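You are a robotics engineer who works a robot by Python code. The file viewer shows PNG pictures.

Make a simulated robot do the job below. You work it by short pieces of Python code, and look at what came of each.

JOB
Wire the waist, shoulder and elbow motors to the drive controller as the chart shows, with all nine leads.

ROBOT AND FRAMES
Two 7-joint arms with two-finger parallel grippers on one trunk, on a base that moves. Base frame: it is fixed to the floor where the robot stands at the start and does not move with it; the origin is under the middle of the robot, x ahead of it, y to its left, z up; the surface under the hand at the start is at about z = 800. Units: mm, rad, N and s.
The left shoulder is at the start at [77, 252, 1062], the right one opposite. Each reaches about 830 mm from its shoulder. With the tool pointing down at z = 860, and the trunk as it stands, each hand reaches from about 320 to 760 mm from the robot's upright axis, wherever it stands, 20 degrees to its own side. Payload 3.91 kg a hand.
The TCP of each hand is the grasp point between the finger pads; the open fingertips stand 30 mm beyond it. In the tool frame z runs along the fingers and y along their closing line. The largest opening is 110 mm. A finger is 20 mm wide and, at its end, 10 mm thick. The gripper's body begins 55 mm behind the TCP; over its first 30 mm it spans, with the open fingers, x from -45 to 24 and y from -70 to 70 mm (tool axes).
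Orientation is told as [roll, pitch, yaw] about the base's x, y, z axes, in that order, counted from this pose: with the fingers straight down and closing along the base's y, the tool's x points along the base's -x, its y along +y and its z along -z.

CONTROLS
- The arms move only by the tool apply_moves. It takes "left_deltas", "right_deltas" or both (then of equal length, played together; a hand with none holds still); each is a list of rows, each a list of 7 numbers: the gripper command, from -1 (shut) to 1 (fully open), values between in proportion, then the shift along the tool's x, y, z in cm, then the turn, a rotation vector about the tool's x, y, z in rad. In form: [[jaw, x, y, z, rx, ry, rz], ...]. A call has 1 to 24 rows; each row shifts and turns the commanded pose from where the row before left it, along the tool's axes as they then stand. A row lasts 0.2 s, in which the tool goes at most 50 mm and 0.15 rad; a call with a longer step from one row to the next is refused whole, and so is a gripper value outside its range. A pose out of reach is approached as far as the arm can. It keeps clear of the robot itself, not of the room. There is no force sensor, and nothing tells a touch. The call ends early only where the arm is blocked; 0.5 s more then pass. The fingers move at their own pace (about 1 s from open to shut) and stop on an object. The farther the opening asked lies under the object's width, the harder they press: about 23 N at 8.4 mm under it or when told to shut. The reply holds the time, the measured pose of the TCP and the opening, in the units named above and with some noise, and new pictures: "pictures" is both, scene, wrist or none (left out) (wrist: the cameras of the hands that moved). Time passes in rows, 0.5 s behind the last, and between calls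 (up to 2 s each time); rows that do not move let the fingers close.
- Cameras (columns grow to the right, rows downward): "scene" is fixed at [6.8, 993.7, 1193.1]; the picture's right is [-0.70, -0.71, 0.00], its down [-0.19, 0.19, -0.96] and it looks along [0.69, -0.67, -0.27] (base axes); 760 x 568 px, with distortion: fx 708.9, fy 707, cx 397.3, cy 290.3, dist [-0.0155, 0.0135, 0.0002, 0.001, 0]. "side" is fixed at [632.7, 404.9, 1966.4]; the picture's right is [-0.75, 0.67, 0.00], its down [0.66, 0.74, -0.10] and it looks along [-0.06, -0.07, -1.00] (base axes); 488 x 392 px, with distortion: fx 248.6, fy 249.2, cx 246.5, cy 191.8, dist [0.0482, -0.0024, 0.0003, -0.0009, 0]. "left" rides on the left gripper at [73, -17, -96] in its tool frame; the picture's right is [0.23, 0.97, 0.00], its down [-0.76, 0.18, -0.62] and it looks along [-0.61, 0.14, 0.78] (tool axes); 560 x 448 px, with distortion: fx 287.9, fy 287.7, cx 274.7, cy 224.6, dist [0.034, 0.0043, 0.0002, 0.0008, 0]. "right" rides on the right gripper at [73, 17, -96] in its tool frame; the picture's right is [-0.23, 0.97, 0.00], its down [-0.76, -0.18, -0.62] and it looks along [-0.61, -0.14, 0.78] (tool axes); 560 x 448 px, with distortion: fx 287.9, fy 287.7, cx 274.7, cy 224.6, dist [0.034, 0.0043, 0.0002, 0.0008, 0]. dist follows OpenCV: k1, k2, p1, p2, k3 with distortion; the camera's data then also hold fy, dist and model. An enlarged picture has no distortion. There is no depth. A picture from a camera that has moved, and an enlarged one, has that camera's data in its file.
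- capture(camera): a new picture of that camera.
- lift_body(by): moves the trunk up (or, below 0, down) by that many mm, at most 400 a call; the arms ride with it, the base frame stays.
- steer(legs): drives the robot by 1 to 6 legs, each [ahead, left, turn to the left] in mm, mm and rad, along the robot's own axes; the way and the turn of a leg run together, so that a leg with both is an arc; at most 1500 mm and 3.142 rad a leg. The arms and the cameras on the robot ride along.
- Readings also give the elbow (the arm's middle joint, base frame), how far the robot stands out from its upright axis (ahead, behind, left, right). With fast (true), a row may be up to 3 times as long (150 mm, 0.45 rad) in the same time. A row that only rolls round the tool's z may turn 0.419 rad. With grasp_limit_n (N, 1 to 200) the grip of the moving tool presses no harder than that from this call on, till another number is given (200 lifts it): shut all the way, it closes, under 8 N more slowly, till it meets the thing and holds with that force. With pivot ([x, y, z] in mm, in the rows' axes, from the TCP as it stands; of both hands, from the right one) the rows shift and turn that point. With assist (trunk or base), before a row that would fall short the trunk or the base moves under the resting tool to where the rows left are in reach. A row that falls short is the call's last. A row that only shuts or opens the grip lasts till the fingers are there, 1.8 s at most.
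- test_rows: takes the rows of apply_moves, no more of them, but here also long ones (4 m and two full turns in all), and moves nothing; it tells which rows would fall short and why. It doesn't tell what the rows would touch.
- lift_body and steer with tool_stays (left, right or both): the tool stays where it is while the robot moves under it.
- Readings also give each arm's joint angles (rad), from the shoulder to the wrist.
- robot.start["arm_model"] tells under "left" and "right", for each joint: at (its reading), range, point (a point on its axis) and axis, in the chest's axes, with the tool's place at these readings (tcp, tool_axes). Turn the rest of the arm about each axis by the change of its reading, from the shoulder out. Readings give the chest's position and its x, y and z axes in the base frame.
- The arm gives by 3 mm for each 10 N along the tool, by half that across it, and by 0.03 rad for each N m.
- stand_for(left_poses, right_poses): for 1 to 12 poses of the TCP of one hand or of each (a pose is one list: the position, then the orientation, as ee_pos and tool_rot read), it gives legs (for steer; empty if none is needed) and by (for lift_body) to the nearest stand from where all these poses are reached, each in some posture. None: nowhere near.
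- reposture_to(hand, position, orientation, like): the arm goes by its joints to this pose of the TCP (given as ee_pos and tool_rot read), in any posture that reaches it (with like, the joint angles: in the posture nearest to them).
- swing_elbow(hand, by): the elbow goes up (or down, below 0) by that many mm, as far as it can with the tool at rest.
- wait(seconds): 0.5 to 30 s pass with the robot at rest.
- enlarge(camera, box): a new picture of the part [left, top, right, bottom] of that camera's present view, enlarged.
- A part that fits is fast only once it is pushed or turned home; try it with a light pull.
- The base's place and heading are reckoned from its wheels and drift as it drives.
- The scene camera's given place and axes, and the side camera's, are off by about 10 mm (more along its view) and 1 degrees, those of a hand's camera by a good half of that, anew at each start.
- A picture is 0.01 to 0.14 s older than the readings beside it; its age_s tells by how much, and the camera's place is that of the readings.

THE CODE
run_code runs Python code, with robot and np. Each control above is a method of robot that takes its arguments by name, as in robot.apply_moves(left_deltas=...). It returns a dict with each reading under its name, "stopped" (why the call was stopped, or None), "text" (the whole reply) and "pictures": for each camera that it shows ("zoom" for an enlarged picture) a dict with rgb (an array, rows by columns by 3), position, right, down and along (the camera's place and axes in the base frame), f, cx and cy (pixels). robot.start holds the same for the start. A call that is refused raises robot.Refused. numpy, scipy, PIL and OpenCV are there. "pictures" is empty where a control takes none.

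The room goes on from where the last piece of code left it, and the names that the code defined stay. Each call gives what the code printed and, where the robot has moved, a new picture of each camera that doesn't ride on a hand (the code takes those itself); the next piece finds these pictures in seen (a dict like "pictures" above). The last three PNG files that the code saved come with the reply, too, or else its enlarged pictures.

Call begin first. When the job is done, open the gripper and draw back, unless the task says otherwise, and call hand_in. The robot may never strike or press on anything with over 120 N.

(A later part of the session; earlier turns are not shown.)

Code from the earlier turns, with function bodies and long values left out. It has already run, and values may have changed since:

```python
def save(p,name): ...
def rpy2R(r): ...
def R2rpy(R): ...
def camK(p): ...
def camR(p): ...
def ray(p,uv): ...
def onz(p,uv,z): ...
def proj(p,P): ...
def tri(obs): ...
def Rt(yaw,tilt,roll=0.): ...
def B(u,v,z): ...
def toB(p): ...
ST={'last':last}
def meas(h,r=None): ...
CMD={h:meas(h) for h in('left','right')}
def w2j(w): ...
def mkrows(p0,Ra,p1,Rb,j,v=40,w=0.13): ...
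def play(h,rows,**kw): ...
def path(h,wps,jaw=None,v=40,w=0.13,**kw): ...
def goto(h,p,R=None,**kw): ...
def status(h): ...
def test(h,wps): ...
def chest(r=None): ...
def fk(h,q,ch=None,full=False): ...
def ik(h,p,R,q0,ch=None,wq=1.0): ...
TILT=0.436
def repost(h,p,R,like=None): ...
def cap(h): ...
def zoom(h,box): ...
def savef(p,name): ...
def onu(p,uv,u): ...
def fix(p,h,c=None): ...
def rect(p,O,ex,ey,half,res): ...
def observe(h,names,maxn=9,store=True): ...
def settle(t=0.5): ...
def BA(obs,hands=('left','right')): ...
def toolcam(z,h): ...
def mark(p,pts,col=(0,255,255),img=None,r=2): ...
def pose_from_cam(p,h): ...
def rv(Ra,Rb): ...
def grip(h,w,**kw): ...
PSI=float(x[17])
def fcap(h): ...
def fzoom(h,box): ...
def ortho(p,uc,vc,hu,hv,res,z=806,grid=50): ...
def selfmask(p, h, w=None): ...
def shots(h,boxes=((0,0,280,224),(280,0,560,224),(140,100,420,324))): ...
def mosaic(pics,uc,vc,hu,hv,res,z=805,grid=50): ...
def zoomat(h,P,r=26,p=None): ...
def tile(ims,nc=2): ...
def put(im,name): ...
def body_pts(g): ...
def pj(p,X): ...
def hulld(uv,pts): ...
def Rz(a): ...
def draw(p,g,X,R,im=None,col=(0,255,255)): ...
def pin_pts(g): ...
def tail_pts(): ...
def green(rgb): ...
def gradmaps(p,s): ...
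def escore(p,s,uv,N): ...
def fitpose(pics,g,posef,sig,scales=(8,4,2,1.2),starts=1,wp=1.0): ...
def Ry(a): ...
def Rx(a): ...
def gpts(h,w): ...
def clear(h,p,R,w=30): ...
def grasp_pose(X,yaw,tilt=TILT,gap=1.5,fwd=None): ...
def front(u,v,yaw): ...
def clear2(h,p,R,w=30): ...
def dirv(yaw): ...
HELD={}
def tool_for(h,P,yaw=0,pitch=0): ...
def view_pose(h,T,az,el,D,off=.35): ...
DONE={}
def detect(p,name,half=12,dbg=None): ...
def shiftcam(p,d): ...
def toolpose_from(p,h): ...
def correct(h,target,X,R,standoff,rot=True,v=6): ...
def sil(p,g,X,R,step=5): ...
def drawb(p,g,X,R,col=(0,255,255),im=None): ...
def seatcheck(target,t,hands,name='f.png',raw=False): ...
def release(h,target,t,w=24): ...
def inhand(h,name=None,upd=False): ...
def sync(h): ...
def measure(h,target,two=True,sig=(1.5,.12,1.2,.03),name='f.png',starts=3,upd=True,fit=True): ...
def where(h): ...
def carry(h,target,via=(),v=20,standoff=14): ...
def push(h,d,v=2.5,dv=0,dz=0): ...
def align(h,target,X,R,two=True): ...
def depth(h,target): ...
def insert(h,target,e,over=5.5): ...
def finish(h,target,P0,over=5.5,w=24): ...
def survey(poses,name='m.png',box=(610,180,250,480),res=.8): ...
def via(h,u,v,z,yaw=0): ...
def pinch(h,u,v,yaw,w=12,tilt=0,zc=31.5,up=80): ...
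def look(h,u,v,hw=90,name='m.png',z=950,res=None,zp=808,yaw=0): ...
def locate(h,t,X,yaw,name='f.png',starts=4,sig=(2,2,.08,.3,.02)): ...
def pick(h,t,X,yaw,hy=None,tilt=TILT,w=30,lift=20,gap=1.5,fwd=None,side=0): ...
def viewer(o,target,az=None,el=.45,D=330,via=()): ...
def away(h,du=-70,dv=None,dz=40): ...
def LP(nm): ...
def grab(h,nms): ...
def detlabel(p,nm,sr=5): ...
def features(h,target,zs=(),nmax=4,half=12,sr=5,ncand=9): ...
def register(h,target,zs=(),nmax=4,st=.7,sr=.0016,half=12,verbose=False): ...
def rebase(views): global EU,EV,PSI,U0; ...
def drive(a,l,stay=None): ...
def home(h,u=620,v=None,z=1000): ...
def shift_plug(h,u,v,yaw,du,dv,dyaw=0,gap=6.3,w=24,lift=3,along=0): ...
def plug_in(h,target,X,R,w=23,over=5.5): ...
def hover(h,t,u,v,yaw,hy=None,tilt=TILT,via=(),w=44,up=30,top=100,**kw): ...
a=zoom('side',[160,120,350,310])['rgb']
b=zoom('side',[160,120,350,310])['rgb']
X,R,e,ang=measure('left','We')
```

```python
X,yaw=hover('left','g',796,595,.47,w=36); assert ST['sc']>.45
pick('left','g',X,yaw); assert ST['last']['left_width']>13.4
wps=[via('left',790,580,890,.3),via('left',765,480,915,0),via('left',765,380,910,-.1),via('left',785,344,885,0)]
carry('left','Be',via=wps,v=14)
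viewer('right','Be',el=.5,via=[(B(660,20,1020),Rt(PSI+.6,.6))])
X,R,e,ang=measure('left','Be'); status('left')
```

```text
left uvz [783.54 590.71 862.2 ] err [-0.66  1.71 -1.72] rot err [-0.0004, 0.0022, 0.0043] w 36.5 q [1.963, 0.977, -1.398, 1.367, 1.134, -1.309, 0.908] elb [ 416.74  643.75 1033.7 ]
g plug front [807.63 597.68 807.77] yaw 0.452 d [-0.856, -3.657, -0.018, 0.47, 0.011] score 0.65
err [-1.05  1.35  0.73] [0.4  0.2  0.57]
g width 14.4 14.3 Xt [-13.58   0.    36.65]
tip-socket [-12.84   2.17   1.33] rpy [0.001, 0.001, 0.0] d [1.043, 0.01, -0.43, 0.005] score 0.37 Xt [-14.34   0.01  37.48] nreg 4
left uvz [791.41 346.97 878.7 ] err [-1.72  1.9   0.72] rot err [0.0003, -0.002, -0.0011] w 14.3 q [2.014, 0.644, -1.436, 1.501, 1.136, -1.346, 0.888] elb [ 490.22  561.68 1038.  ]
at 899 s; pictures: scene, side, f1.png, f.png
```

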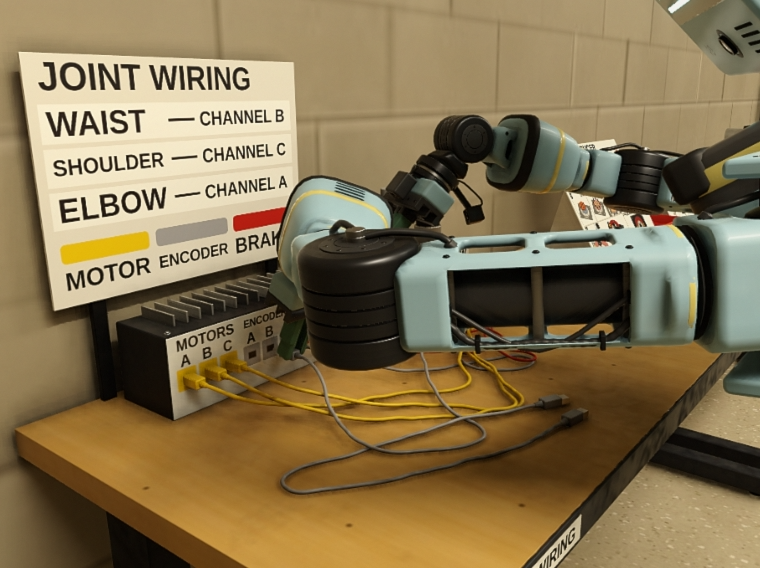

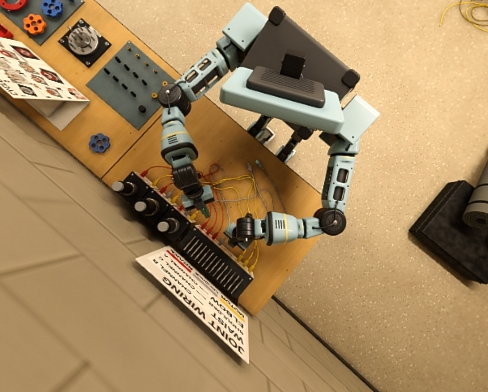

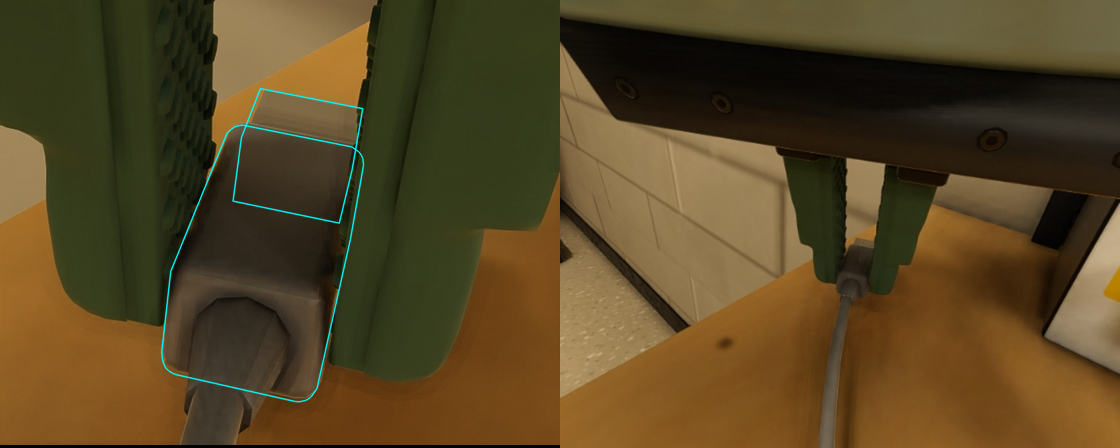

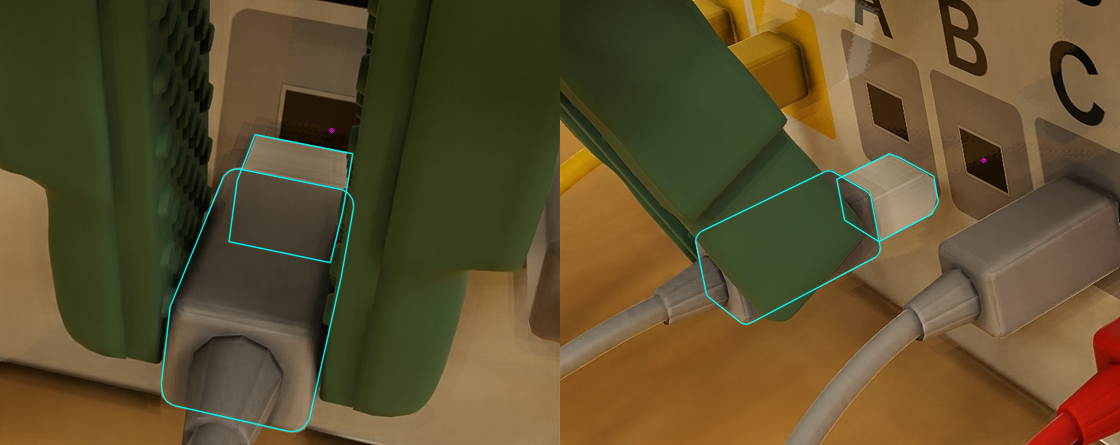

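```python
x=plug_in('left','Be',X,R,w=22)
away('right'); home('right',620,-130); away('left')
PICS=survey([('left',640,330),('left',520,450),('left',490,270)],box=(610,330,250,300),res=.7)
```

```text
tip-socket [-5.12  0.06 -0.23] rpy [0.002, 0.002, 0.001] d [0.0, -0.005, -0.033, -0.001] score 0.37 Xt [-14.33  -0.01  37.51] nreg 4
tip-socket [ 3.7  -0.11 -0.18] rpy [0.003, 0.005, 0.002] d [0.0, 0.0, 0.0, 0.0] score 0 Xt [-14.33  -0.01  37.51] nreg 4
tip-socket [13.01 -0.11 -0.24] rpy [0.003, 0.013, 0.001] d [0.0, 0.0, 0.0, 0.0] score 0 Xt [-14.33  -0.01  37.51] nreg 4
Be front face - socket [1.414, 0.088, -0.414, -0.018, 0.031, 0.004] score 0.21
tip-socket [13.02 -0.12 -0.25] rpy [0.003, 0.013, 0.001] d [0.0, 0.0, 0.0, 0.0] score 0 Xt [-14.33  -0.01  37.51] nreg 4
tip-socket [13.01 -0.12 -0.15] rpy [0.002, -0.002, 0.001] d [0.0, 0.0, 0.0, 0.0] score 0 Xt [-14.33  -0.01  37.51] nreg 4
pull test: moved -0.0
Be front face - socket [-0.461, -0.31, 0.224, 0.014, -0.005, -0.036] score 0.46
at 920 s; pictures: scene, side, f3.png, m.png
```

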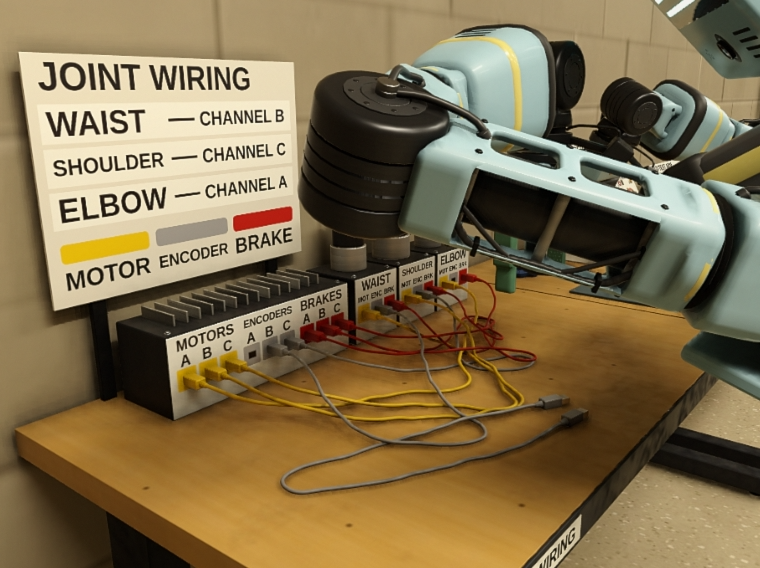

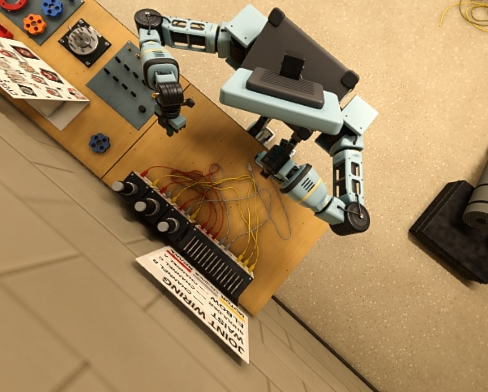

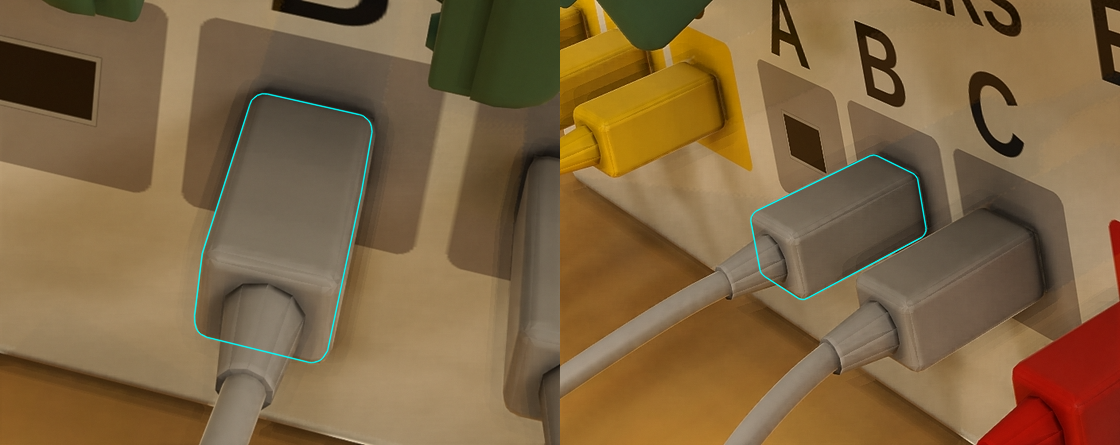

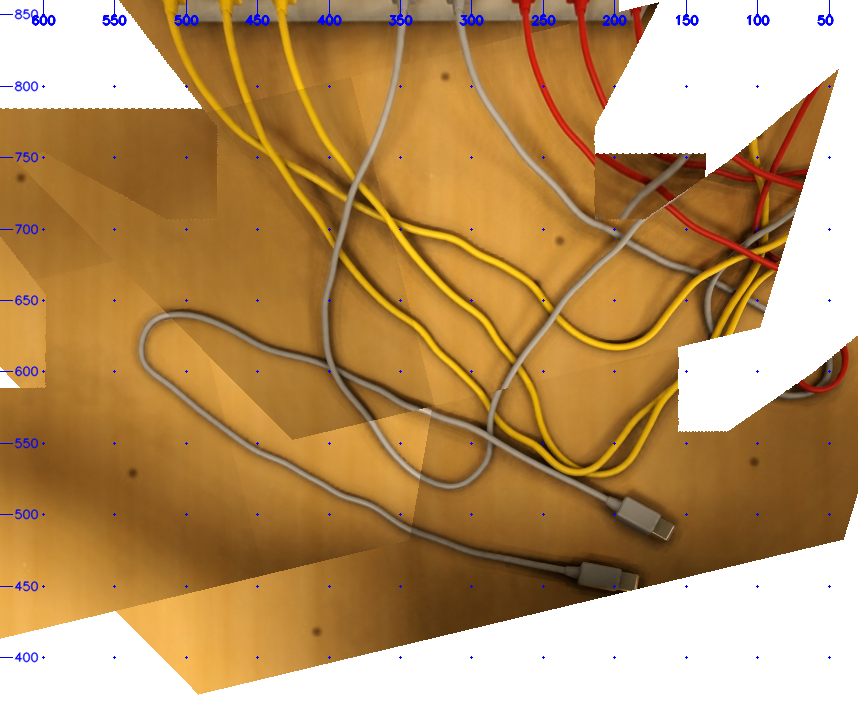

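```python
X,yaw=hover('left','g',498,182,-2.08,w=34,top=55,via=[(B(520,250,940),Rt(PSI-1.1,.2))]); assert ST['sc']>.45
pick('left','g',X,yaw,w=27); assert ST['last']['left_width']>13.4
wps=[via('left',520,200,870,-1.7),via('left',610,260,905,-.9),via('left',710,330,915,-.1),via('left',775,372,892,.1)]
carry('left','Ae',via=wps,v=14)
viewer('right','Ae',el=.5,via=[(B(660,40,1020),Rt(PSI+.6,.6))])
X,R,e,ang=measure('left','Ae'); status('left')
```

```text
left uvz [505.06 194.6  863.7 ] err [ 0.61  1.05 -0.22] rot err [0.0021, -0.0028, 0.0047] w 34.8 q [1.902, 0.665, -1.395, 2.143, 1.682, -1.339, -0.625] elb [ 483.51  565.01 1002.6 ]
g plug front [490.5  172.98 807.16] yaw -2.079 d [-0.671, 3.201, 0.001, -0.145, 0.003] score 0.56
err [-0.32  0.88  0.72] [-0.38 -0.82  1.3 ]
g width 13.9 13.9 Xt [-12.86   0.    37.12]
tip-socket [-13.29   1.22   1.08] rpy [0.004, -0.005, 0.003] d [1.525, -0.027, 0.201, -0.005] score 0.4 Xt [-14.32  -0.03  37.59] nreg 4
left uvz [791.84 379.31 878.9 ] err [-1.75  1.25  0.2 ] rot err [0.0037, -0.0005, 0.0015] w 13.9 q [2.021, 0.712, -1.435, 1.511, 1.159, -1.332, 0.836] elb [ 478.18  579.35 1036.6 ]
at 941 s; pictures: scene, side, f1.png, f.png
```

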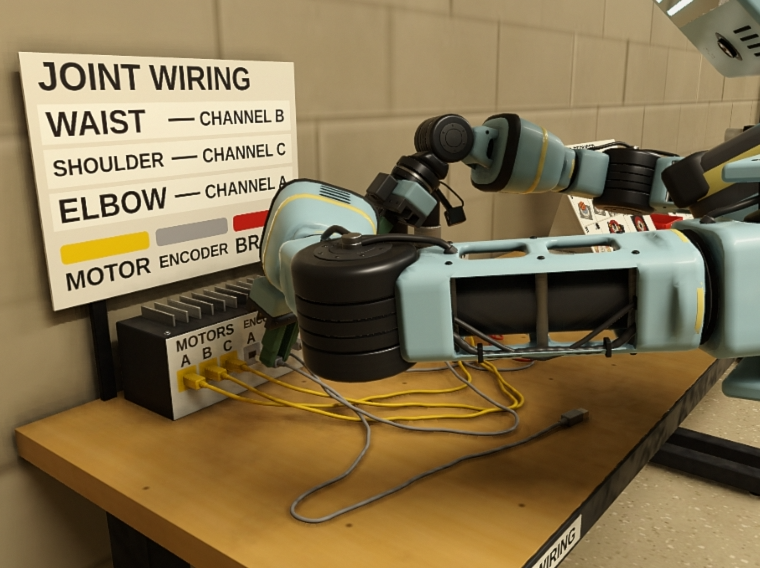

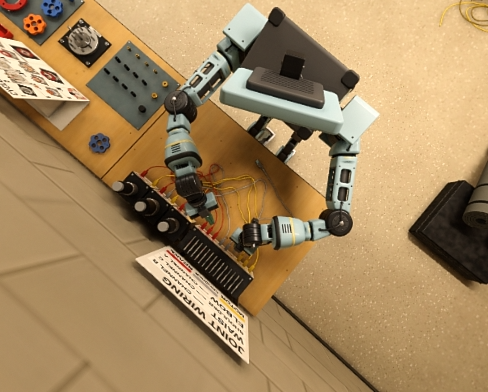

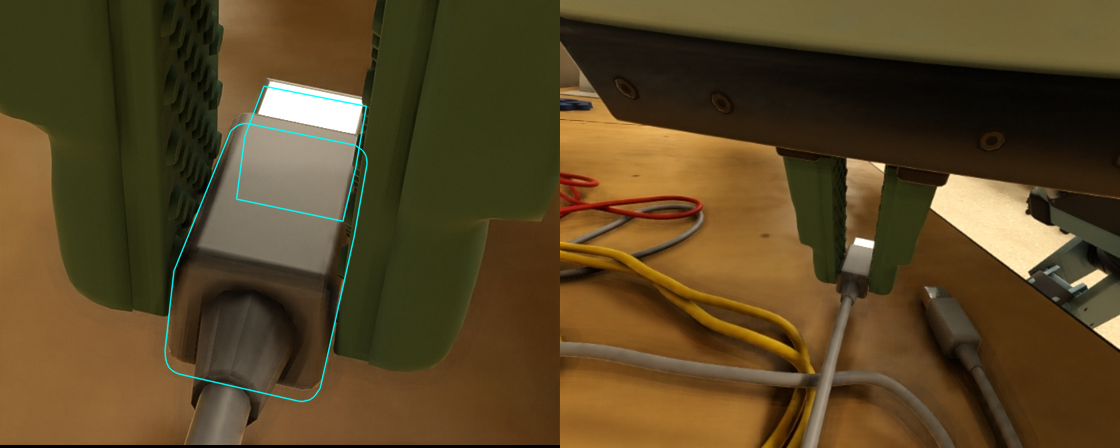

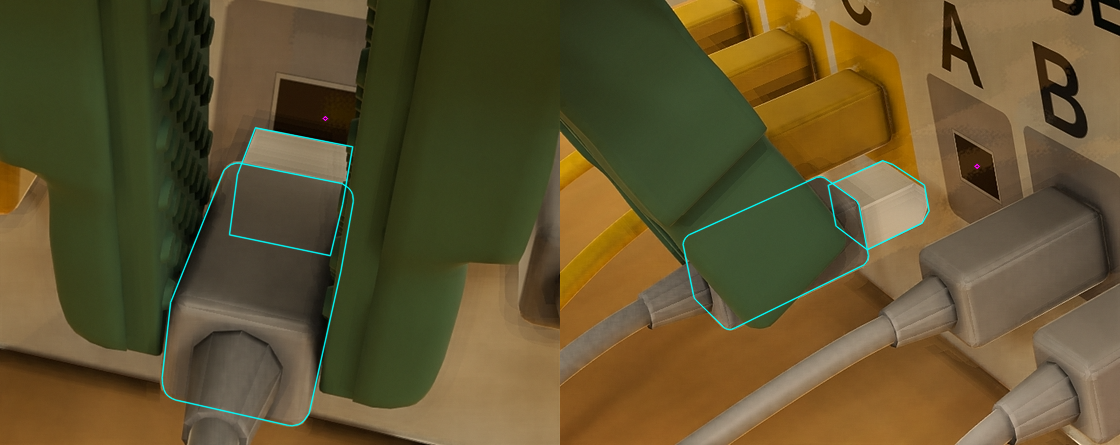

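```python
x=plug_in('left','Ae',X,R,w=22)
away('right'); away('left'); home('left',600,560)
X,yaw=hover('right','g',456,210,-1.72,w=36,top=55,via=[(B(600,120,980),Rt(PSI,.3)),(B(520,180,930),Rt(PSI-.9,.25))])
```

```text
tip-socket [-4.83  0.79  0.45] rpy [-0.002, -0.001, -0.007] d [0.075, 0.011, -0.082, -0.002] score 0.38 Xt [-14.36   0.01  37.69] nreg 4
tip-socket [-4.63 -0.43 -0.23] rpy [-0.002, 0.005, -0.007] d [0.092, -0.043, 0.09, 0.006] score 0.37 Xt [-14.48  -0.04  37.65] nreg 4
tip-socket [ 3.23 -0.09  0.06] rpy [-0.002, 0.012, -0.006] d [0.0, 0.0, 0.0, 0.0] score 0 Xt [-14.48  -0.04  37.65] nreg 4
tip-socket [13.32 -0.18 -0.15] rpy [0.0, 0.022, -0.003] d [0.0, 0.0, 0.0, 0.0] score 0 Xt [-14.48  -0.04  37.65] nreg 3
Ae front face - socket [1.24, 0.132, -0.23, 0.004, 0.022, 0.041] score 0.21
tip-socket [13.33 -0.19 -0.15] rpy [0.0, 0.022, -0.003] d [0.0, 0.0, 0.0, 0.0] score 0 Xt [-14.48  -0.04  37.65] nreg 3
tip-socket [13.36 -0.23 -0.  ] rpy [-0.002, 0.001, -0.006] d [0.0, 0.0, 0.0, 0.0] score 0 Xt [-14.48  -0.04  37.65] nreg 3
pull test: moved 0.03
Ae front face - socket [-0.693, -0.295, 0.367, 0.016, -0.009, -0.029] score 0.48
right hand would fall short: row 4, 5, 6 (row 4: the arm would meet the robot's body; short by 49.0 mm and 0.489 rad; another posture of the arm reaches the last pose; with assist the robot looks for a place from which the rows are in reach)
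Traceback (most recent call last):
  File "code96", line 4, in <module>
    X,yaw=hover('right','g',456,210,-1.72,w=36,top=55,via=[(B(600,120,980),Rt(PSI,.3)),(B(520,180,930),Rt(PSI-.9,.25))])
          ~~~~~^^^^^^^^^^^^^^^^^^^^^^^^^^^^^^^^^^^^^^^^^^^^^^^^^^^^^^^^^^^^^^^^^^^^^^^^^^^^^^^^^^^^^^^^^^^^^^^^^^^^^^^^^
  File "code80", line 6, in hover
    if 'every row' not in tx: print(tx); raise RuntimeError('reach')
                                         ^^^^^^^^^^^^^^^^^^^^^^^^^^^
RuntimeError: reach
at 958 s; pictures: scene, side, f3.png
```

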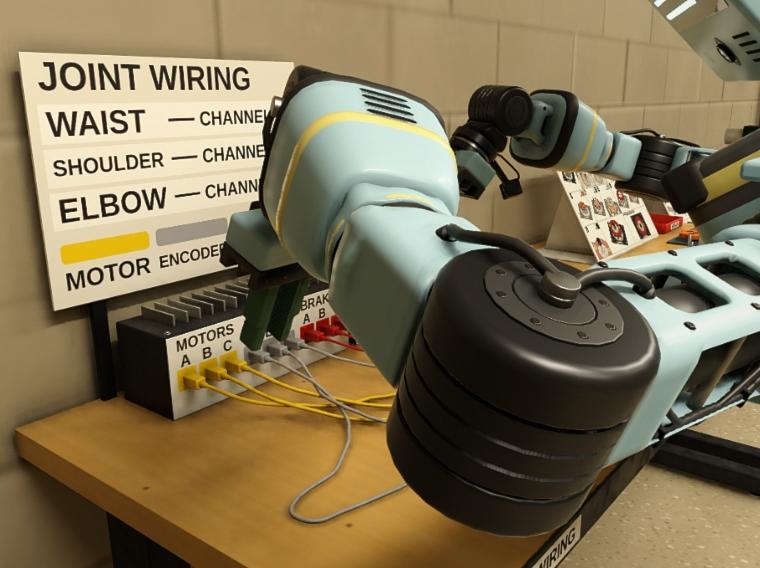

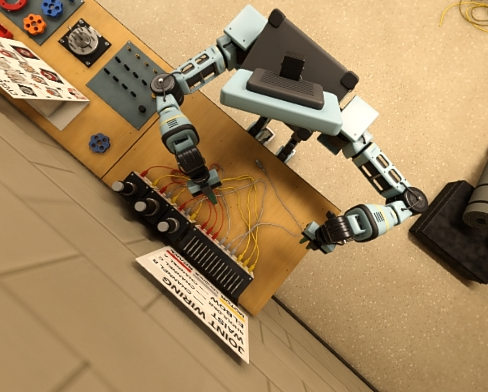

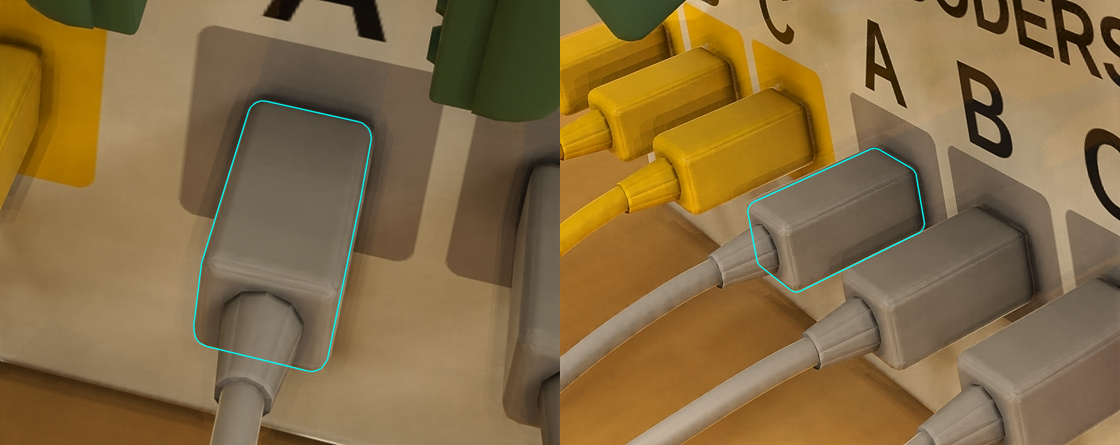

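```python
goto('right',B(620,0,1000),Rt(PSI,TILT))
drive(-40,140)
rebase([('left','Ae',(B(700,400,970),Rt(PSI,.55))),('right','We',(B(700,90,970),Rt(PSI,.55))),('right','Ee',(B(700,-110,970),Rt(PSI,.55)))])
home('left',580,640)
X,yaw=hover('right','g',456,210,-1.72,w=36,top=55,via=[(B(580,120,970),Rt(PSI,.3)),(B(510,190,920),Rt(PSI-.9,.25))])
```

```text
base [50.7, 283.4, 0.117] None
rebase [7, 7, 6] [0.7031, -4.1837, -0.0007] max res 1.5
PSI 0.1334 Wm [847.96 139.63 850.59]
right hand would fall short: row 3, 4, 5 (row 3: the arm would meet the robot's body; short by 5.0 mm and 0.052 rad; another posture of the arm reaches the last pose; with assist the robot looks for a place from which the rows are in reach)
Traceback (most recent call last):
  File "code97", line 6, in <module>
    X,yaw=hover('right','g',456,210,-1.72,w=36,top=55,via=[(B(580,120,970),Rt(PSI,.3)),(B(510,190,920),Rt(PSI-.9,.25))])
          ~~~~~^^^^^^^^^^^^^^^^^^^^^^^^^^^^^^^^^^^^^^^^^^^^^^^^^^^^^^^^^^^^^^^^^^^^^^^^^^^^^^^^^^^^^^^^^^^^^^^^^^^^^^^^^
  File "code80", line 6, in hover
    if 'every row' not in tx: print(tx); raise RuntimeError('reach')
                                         ^^^^^^^^^^^^^^^^^^^^^^^^^^^
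RuntimeError: reach
at 971 s; pictures: scene, side, 3524_zoom.png, 3525_zoom.png, 3526_zoom.png
```

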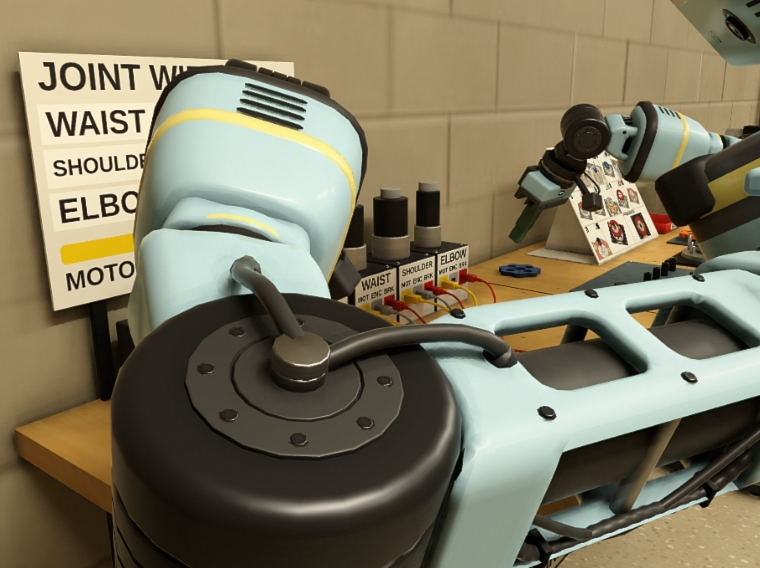

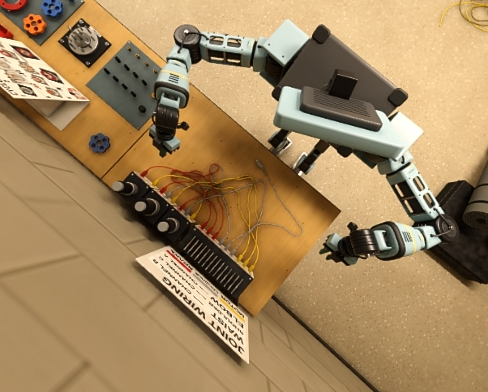

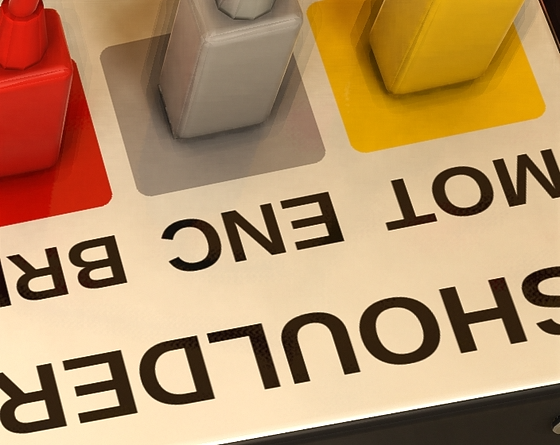

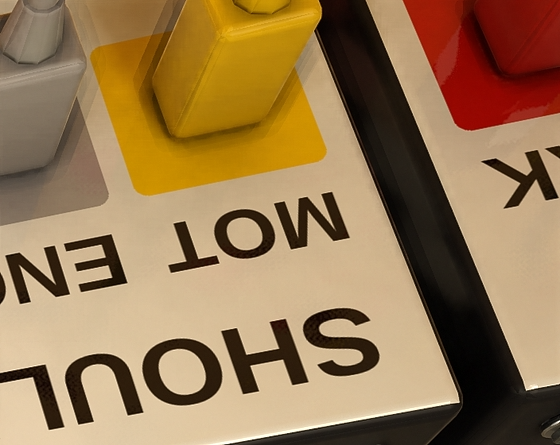

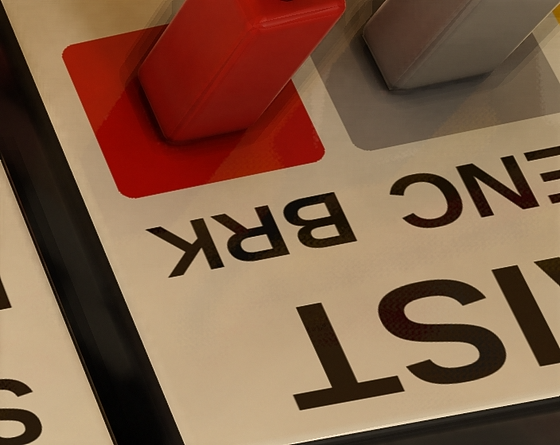

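```python
drive(-70,0)
X,yaw=hover('right','g',456,209,-1.72,w=36,top=55,sig=(3,3,.08,.3,.02),starts=6,via=[(B(560,120,970),Rt(PSI,.3)),(B(500,190,920),Rt(PSI-.9,.25))]); assert ST['sc']>.45
pick('right','g',X,yaw); assert ST['last']['right_width']>13.4
```

```text
base [-17.0, 272.6, 0.127] None
right uvz [458.59 221.17 863.4 ] err [ 0.62 -0.91 -0.52] rot err [-0.004, -0.0017, -0.0015] w 36.2 q [2.737, -0.126, -2.335, 1.686, 2.222, -1.255, 3.016] elb [ 372.91   84.15 1227.9 ]
g plug front [453.06 196.88 807.53] yaw -1.801 d [-0.858, 1.721, -0.081, 0.226, 0.014] score 0.6
err [ 1.05 -1.14 -0.12] [ 1.1  -0.08  6.79]
err [ 1.14 -0.13  6.89]
g width 13.8 13.8 Xt [-11.44   0.    42.62]
at 984 s; pictures: scene, side, f.png, f1.png
```

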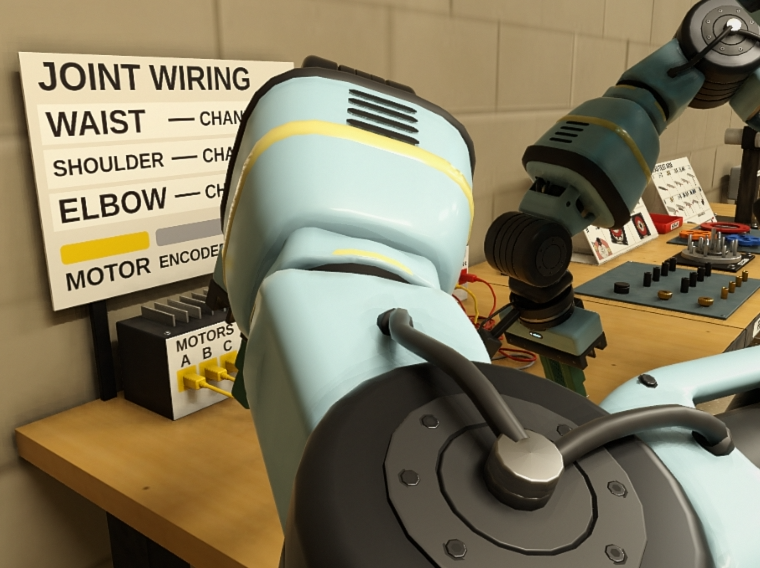

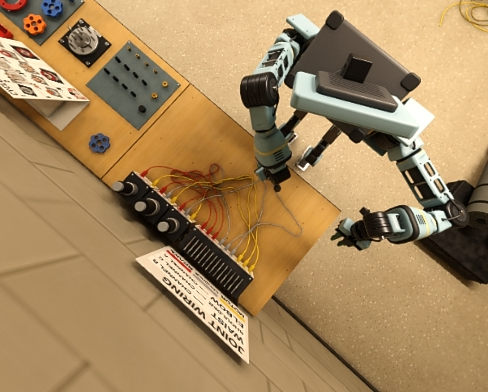

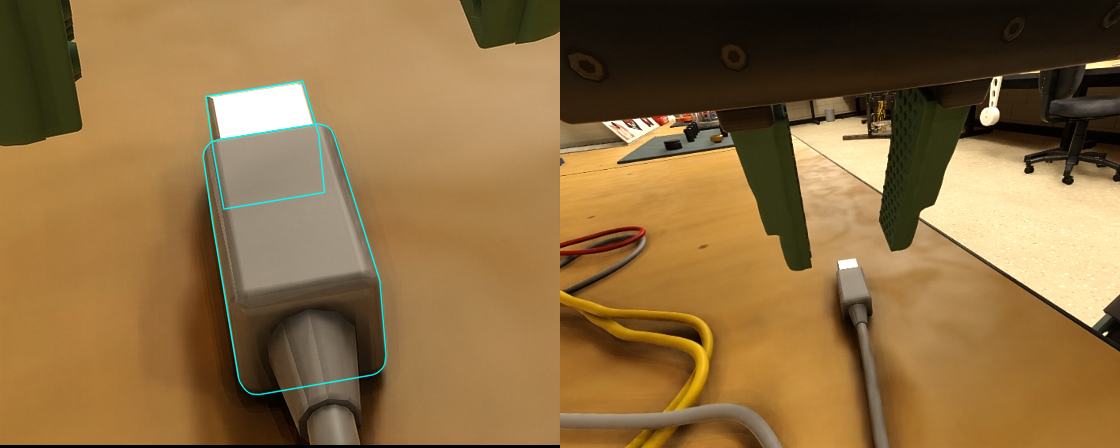

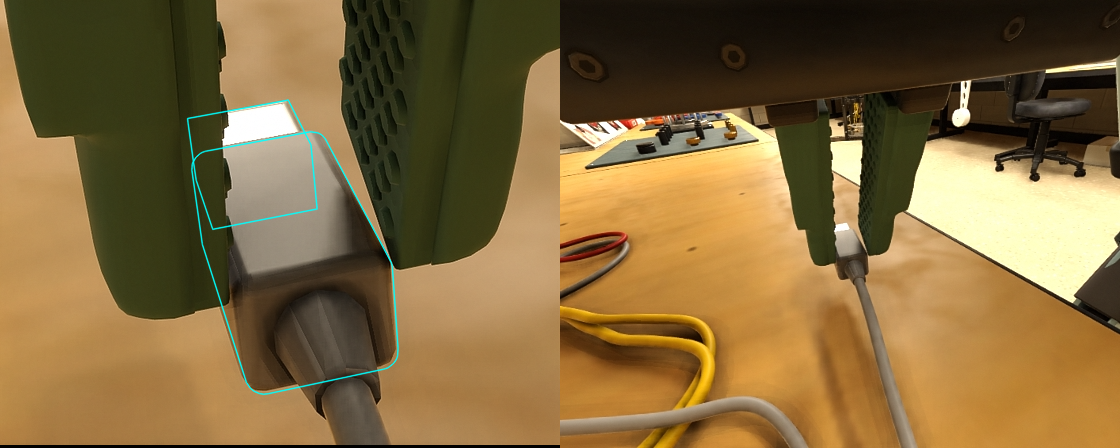

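```python
settle(); status('right')
wps=[via('right',458,165,820,-1.6),via('right',475,100,818,-1.5),via('right',490,50,816,-1.4)]
print(test('right',wps+[via('right',490,50,807.5,-1.4)]))
path('right',wps,v=10,w=.06); e1=where('right')-CMD['right'][0]; print('err',toB(e1),'width',ST['last']['right_width']); status('right')
put(cap('right')['rgb'][::-1,::-1],'r.png')
```

```text
right uvz [460.69 225.53 861.4 ] err [ 2.01  0.26 14.18] rot err [-0.0031, -0.0006, -0.0006] w 13.8 q [2.766, -0.176, -2.395, 1.648, 2.33, -1.222, 3.007] elb [ 366.5    94.29 1233.6 ]
every row is in reach
err [ 2.17  0.39 14.03] width 13.7
right uvz [487.33  78.99 864.2 ] err [ 2.16  1.03 14.4 ] rot err [0.001, 0.0003, -0.0044] w 13.7 q [2.562, 0.436, -2.173, 1.96, 1.644, -1.47, 2.787] elb [ 377.96  -98.44 1178.2 ]
at 989 s; pictures: scene, side, r.png
```

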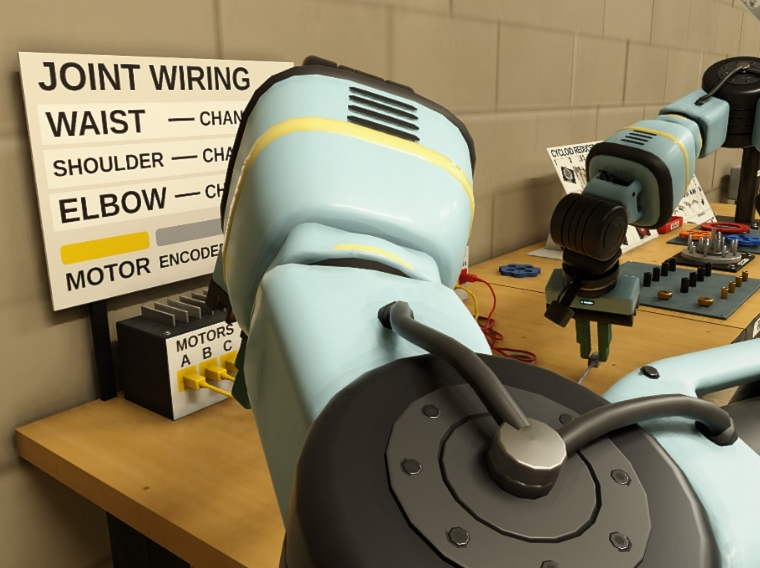

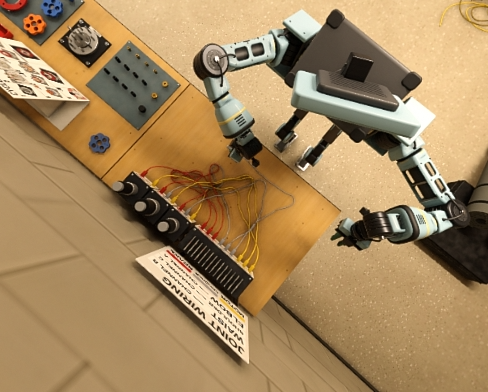

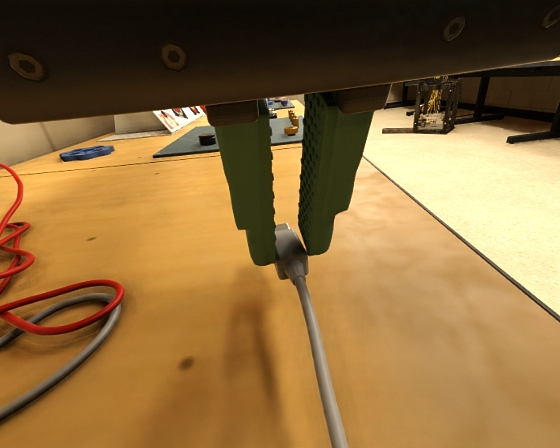

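```python
print(sync('right'))
path('right',[via('right',492,45,812,-1.4),via('right',492,43,807.6,-1.4)],v=4); print(toB(where('right')-CMD['right'][0]))
grip('right',28); HELD.pop('right'); goto('right',CMD['right'][0]+[0,0,60],v=12)
goto('right',B(560,0,970),Rt(PSI,.3))
drive(95,-30)
rebase([('left','Ae',(B(700,400,970),Rt(PSI,.55))),('right','We',(B(700,90,970),Rt(PSI,.55))),('right','Ee',(B(700,-110,970),Rt(PSI,.55)))])
home('left',580,600)
q=look('right',500,60,90,z=960); status('right')
```

```text
[ 2.19  0.44 14.03]
[ 0.01 -1.4   0.8 ]
base [73.4, 259.4, 0.122] None
rebase [7, 7, 6] [-0.3399, 0.1312, 0.0006] max res 1.6
PSI 0.134 Wm [847.72 139.31 850.59]
right uvz [479.6   59.88 959.3 ] err [ 1.1  -0.12 -0.7 ] rot err [-0.0038, 0.0055, 0.0] w 109.8 q [2.602, 0.834, -1.766, 2.302, 1.908, -1.485, 1.41] elb [ 402.49 -235.17 1168.2 ]
at 1009 s; pictures: scene, side, m.png
```

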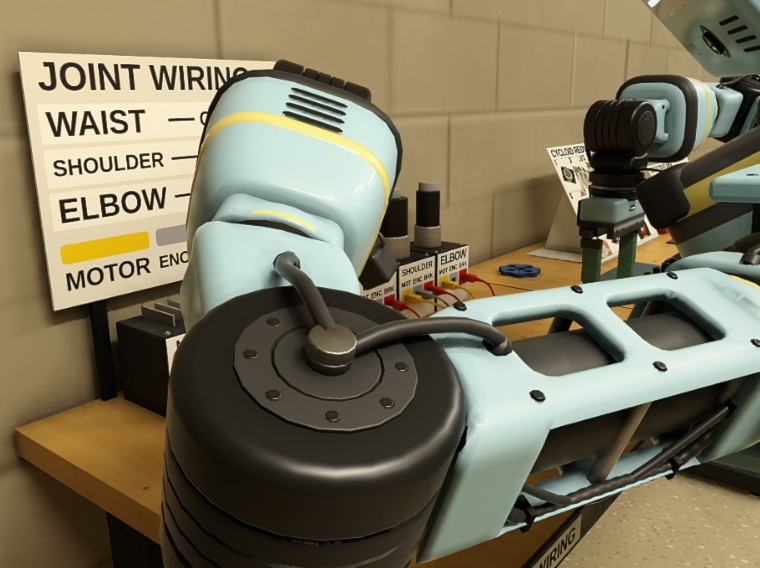

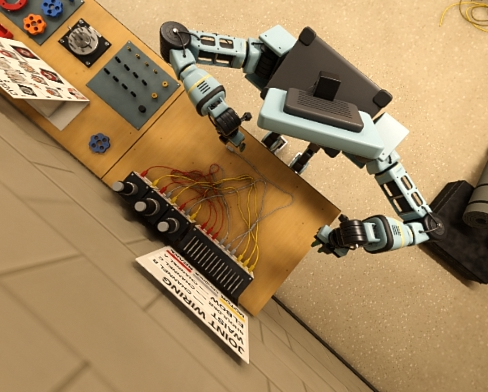

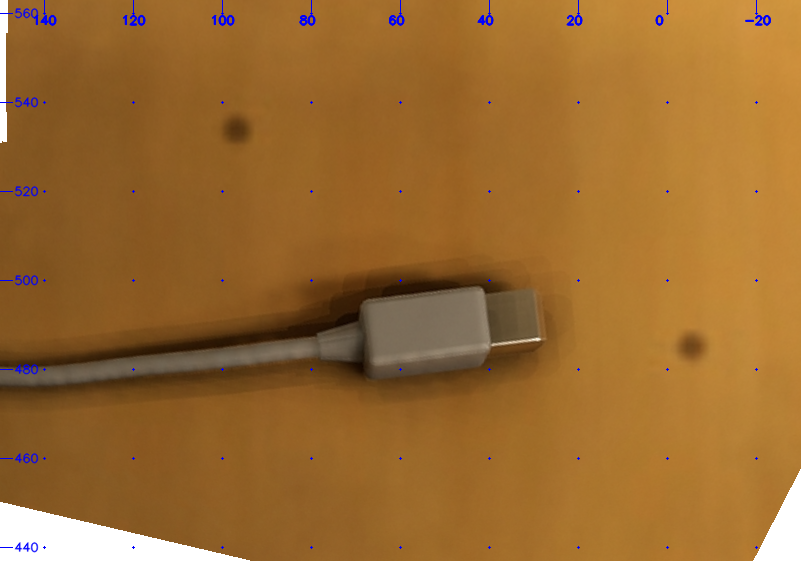

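```python
goto('right',B(510,50,930),Rt(PSI-.4,.25))
ST['last']=robot.swing_elbow(hand='right',by=-90); print(sync('right')); status('right')
X,yaw=hover('right','g',489,54,-1.47,w=36,top=55); assert ST['sc']>.45 and abs(ST['last']['right_joint angles'][6])<2.9
pick('right','g',X,yaw); assert ST['last']['right_width']>13.4; status('right')
```

```text
[-0.24  0.8  -0.46]
right uvz [509.31  50.52 929.3 ] err [-0.45 -0.27 -0.24] rot err [0.0002, 0.0009, 0.0011] w 109.8 q [2.166, 0.82, -1.431, 2.363, 1.475, -1.759, 1.908] elb [ 430.55 -235.12 1076.2 ]
right hand would fall short: row 4 (row 4: joint 3, 7 at its end (1 is at the shoulder); short by 10.0 mm and 0.0 rad; another posture of the arm reaches the last pose; with assist the robot looks for a place from which the rows are in reach)
Traceback (most recent call last):
  File "code101", line 4, in <module>
    X,yaw=hover('right','g',489,54,-1.47,w=36,top=55); assert ST['sc']>.45 and abs(ST['last']['right_joint angles'][6])<2.9
          ~~~~~^^^^^^^^^^^^^^^^^^^^^^^^^^^^^^^^^^^^^^
  File "code80", line 6, in hover
    if 'every row' not in tx: print(tx); raise RuntimeError('reach')
                                         ^^^^^^^^^^^^^^^^^^^^^^^^^^^
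RuntimeError: reach
at 1013 s; pictures: scene, side
```

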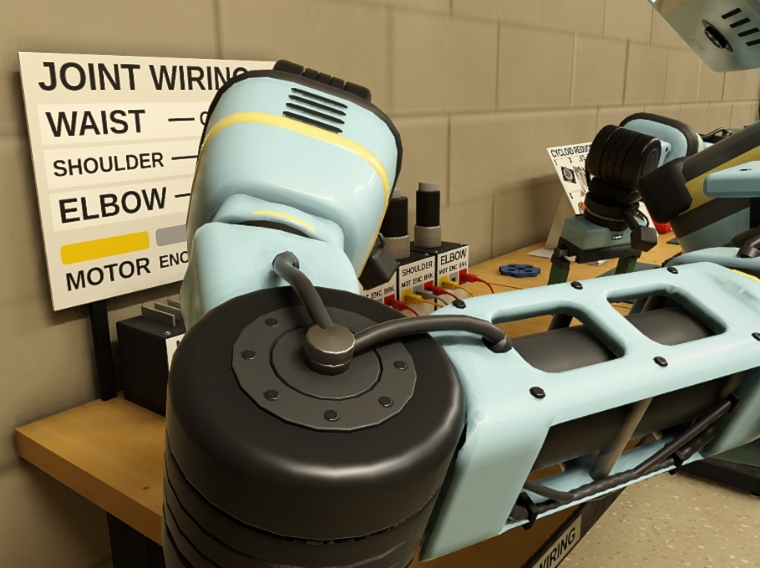

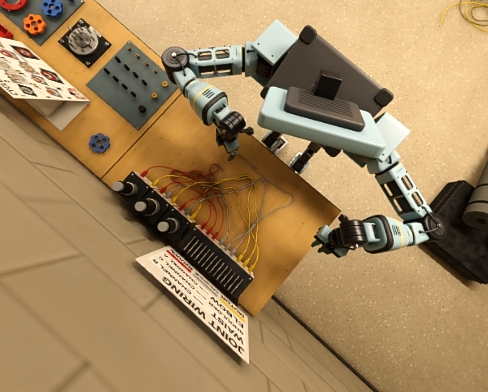

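```python
goto('right',B(510,50,920),Rt(PSI+.7,0))
shift_plug('right',489,54,1.67,25,-90,dyaw=.35,gap=2.5,w=28,lift=4)
goto('right',B(520,-30,920),Rt(PSI+.6,0))
q=look('right',520,-35,80,z=950); status('right')
```

```text
err [0.11 1.18 0.36]
width 14.0
right uvz [501.31 -35.78 948.7 ] err [-0.69 -0.78 -1.3 ] rot err [-0.0036, -0.0035, -0.002] w 110.0 q [2.114, 1.115, -1.3, 2.262, 1.728, -1.777, 1.148] elb [ 350.29 -295.34 1073.2 ]
at 1030 s; pictures: scene, side, m.png
```

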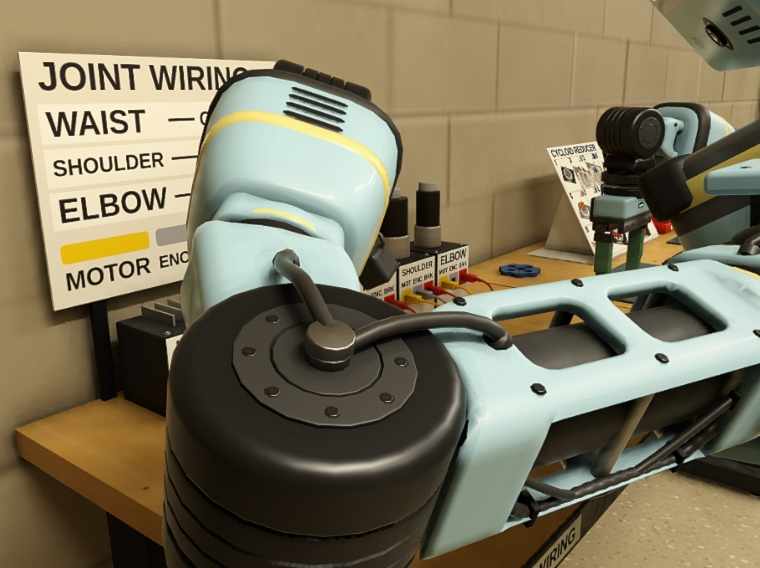

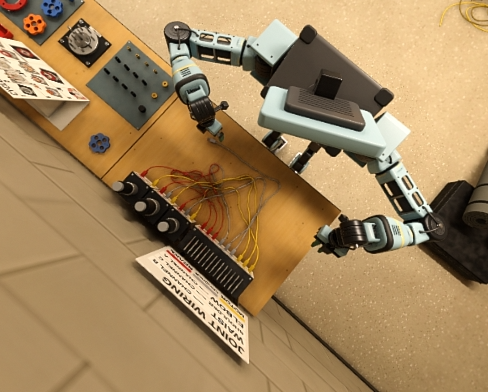

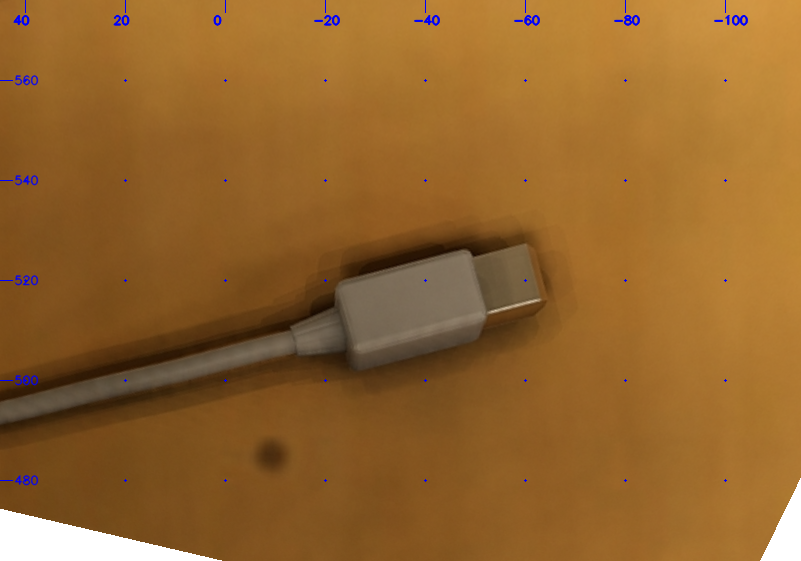

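```python
X,yaw=hover('right','g',514.5,-37,-1.32,w=36,top=55); assert ST['sc']>.45
pick('right','g',X,yaw); assert ST['last']['right_width']>13.4 and HELD['right'][1][2]<39
goto('left',B(540,400,1040),Rt(PSI-.35,.1),jaw=1)
path('right',[via('right',530,-45,880,-1.3),via('right',610,-70,930,-1.2)],v=12,w=.08); a=cap('left')['rgb'][::-1,::-1]
path('right',[via('right',700,-100,925,-1.0),via('right',755,-115,900,-.7)],v=10,w=.08); b=cap('left')['rgb'][::-1,::-1]
put(tile([a,b]),'f.png'); status('right')
```

```text
right uvz [510.98 -25.48 862.  ] err [-0.24 -1.3  -1.92] rot err [-0.0061, -0.0063, -0.0033] w 35.3 q [2.239, 0.852, -1.819, 2.307, 1.346, -1.81, 2.756] elb [ 419.64 -238.99 1088.7 ]
g plug front [516.48 -48.96 807.45] yaw -1.32 d [-1.492, 1.605, -0.0, 0.154, 0.014] score 0.65
err [ 0.87 -1.25 -0.14] [-0.18 -0.14  0.63]
g width 13.8 13.8 Xt [-13.88   0.    36.86]
right uvz [733.03 -97.59 927.5 ] err [-0.44 -0.72 -0.05] rot err [-0.0038, -0.0059, 0.0] w 13.8 q [2.402, 0.798, -1.857, 1.59, 1.312, -1.436, 1.497] elb [ 426.37 -227.19 1124.6 ]
at 1048 s; pictures: scene, side, f1.png, f.png
```

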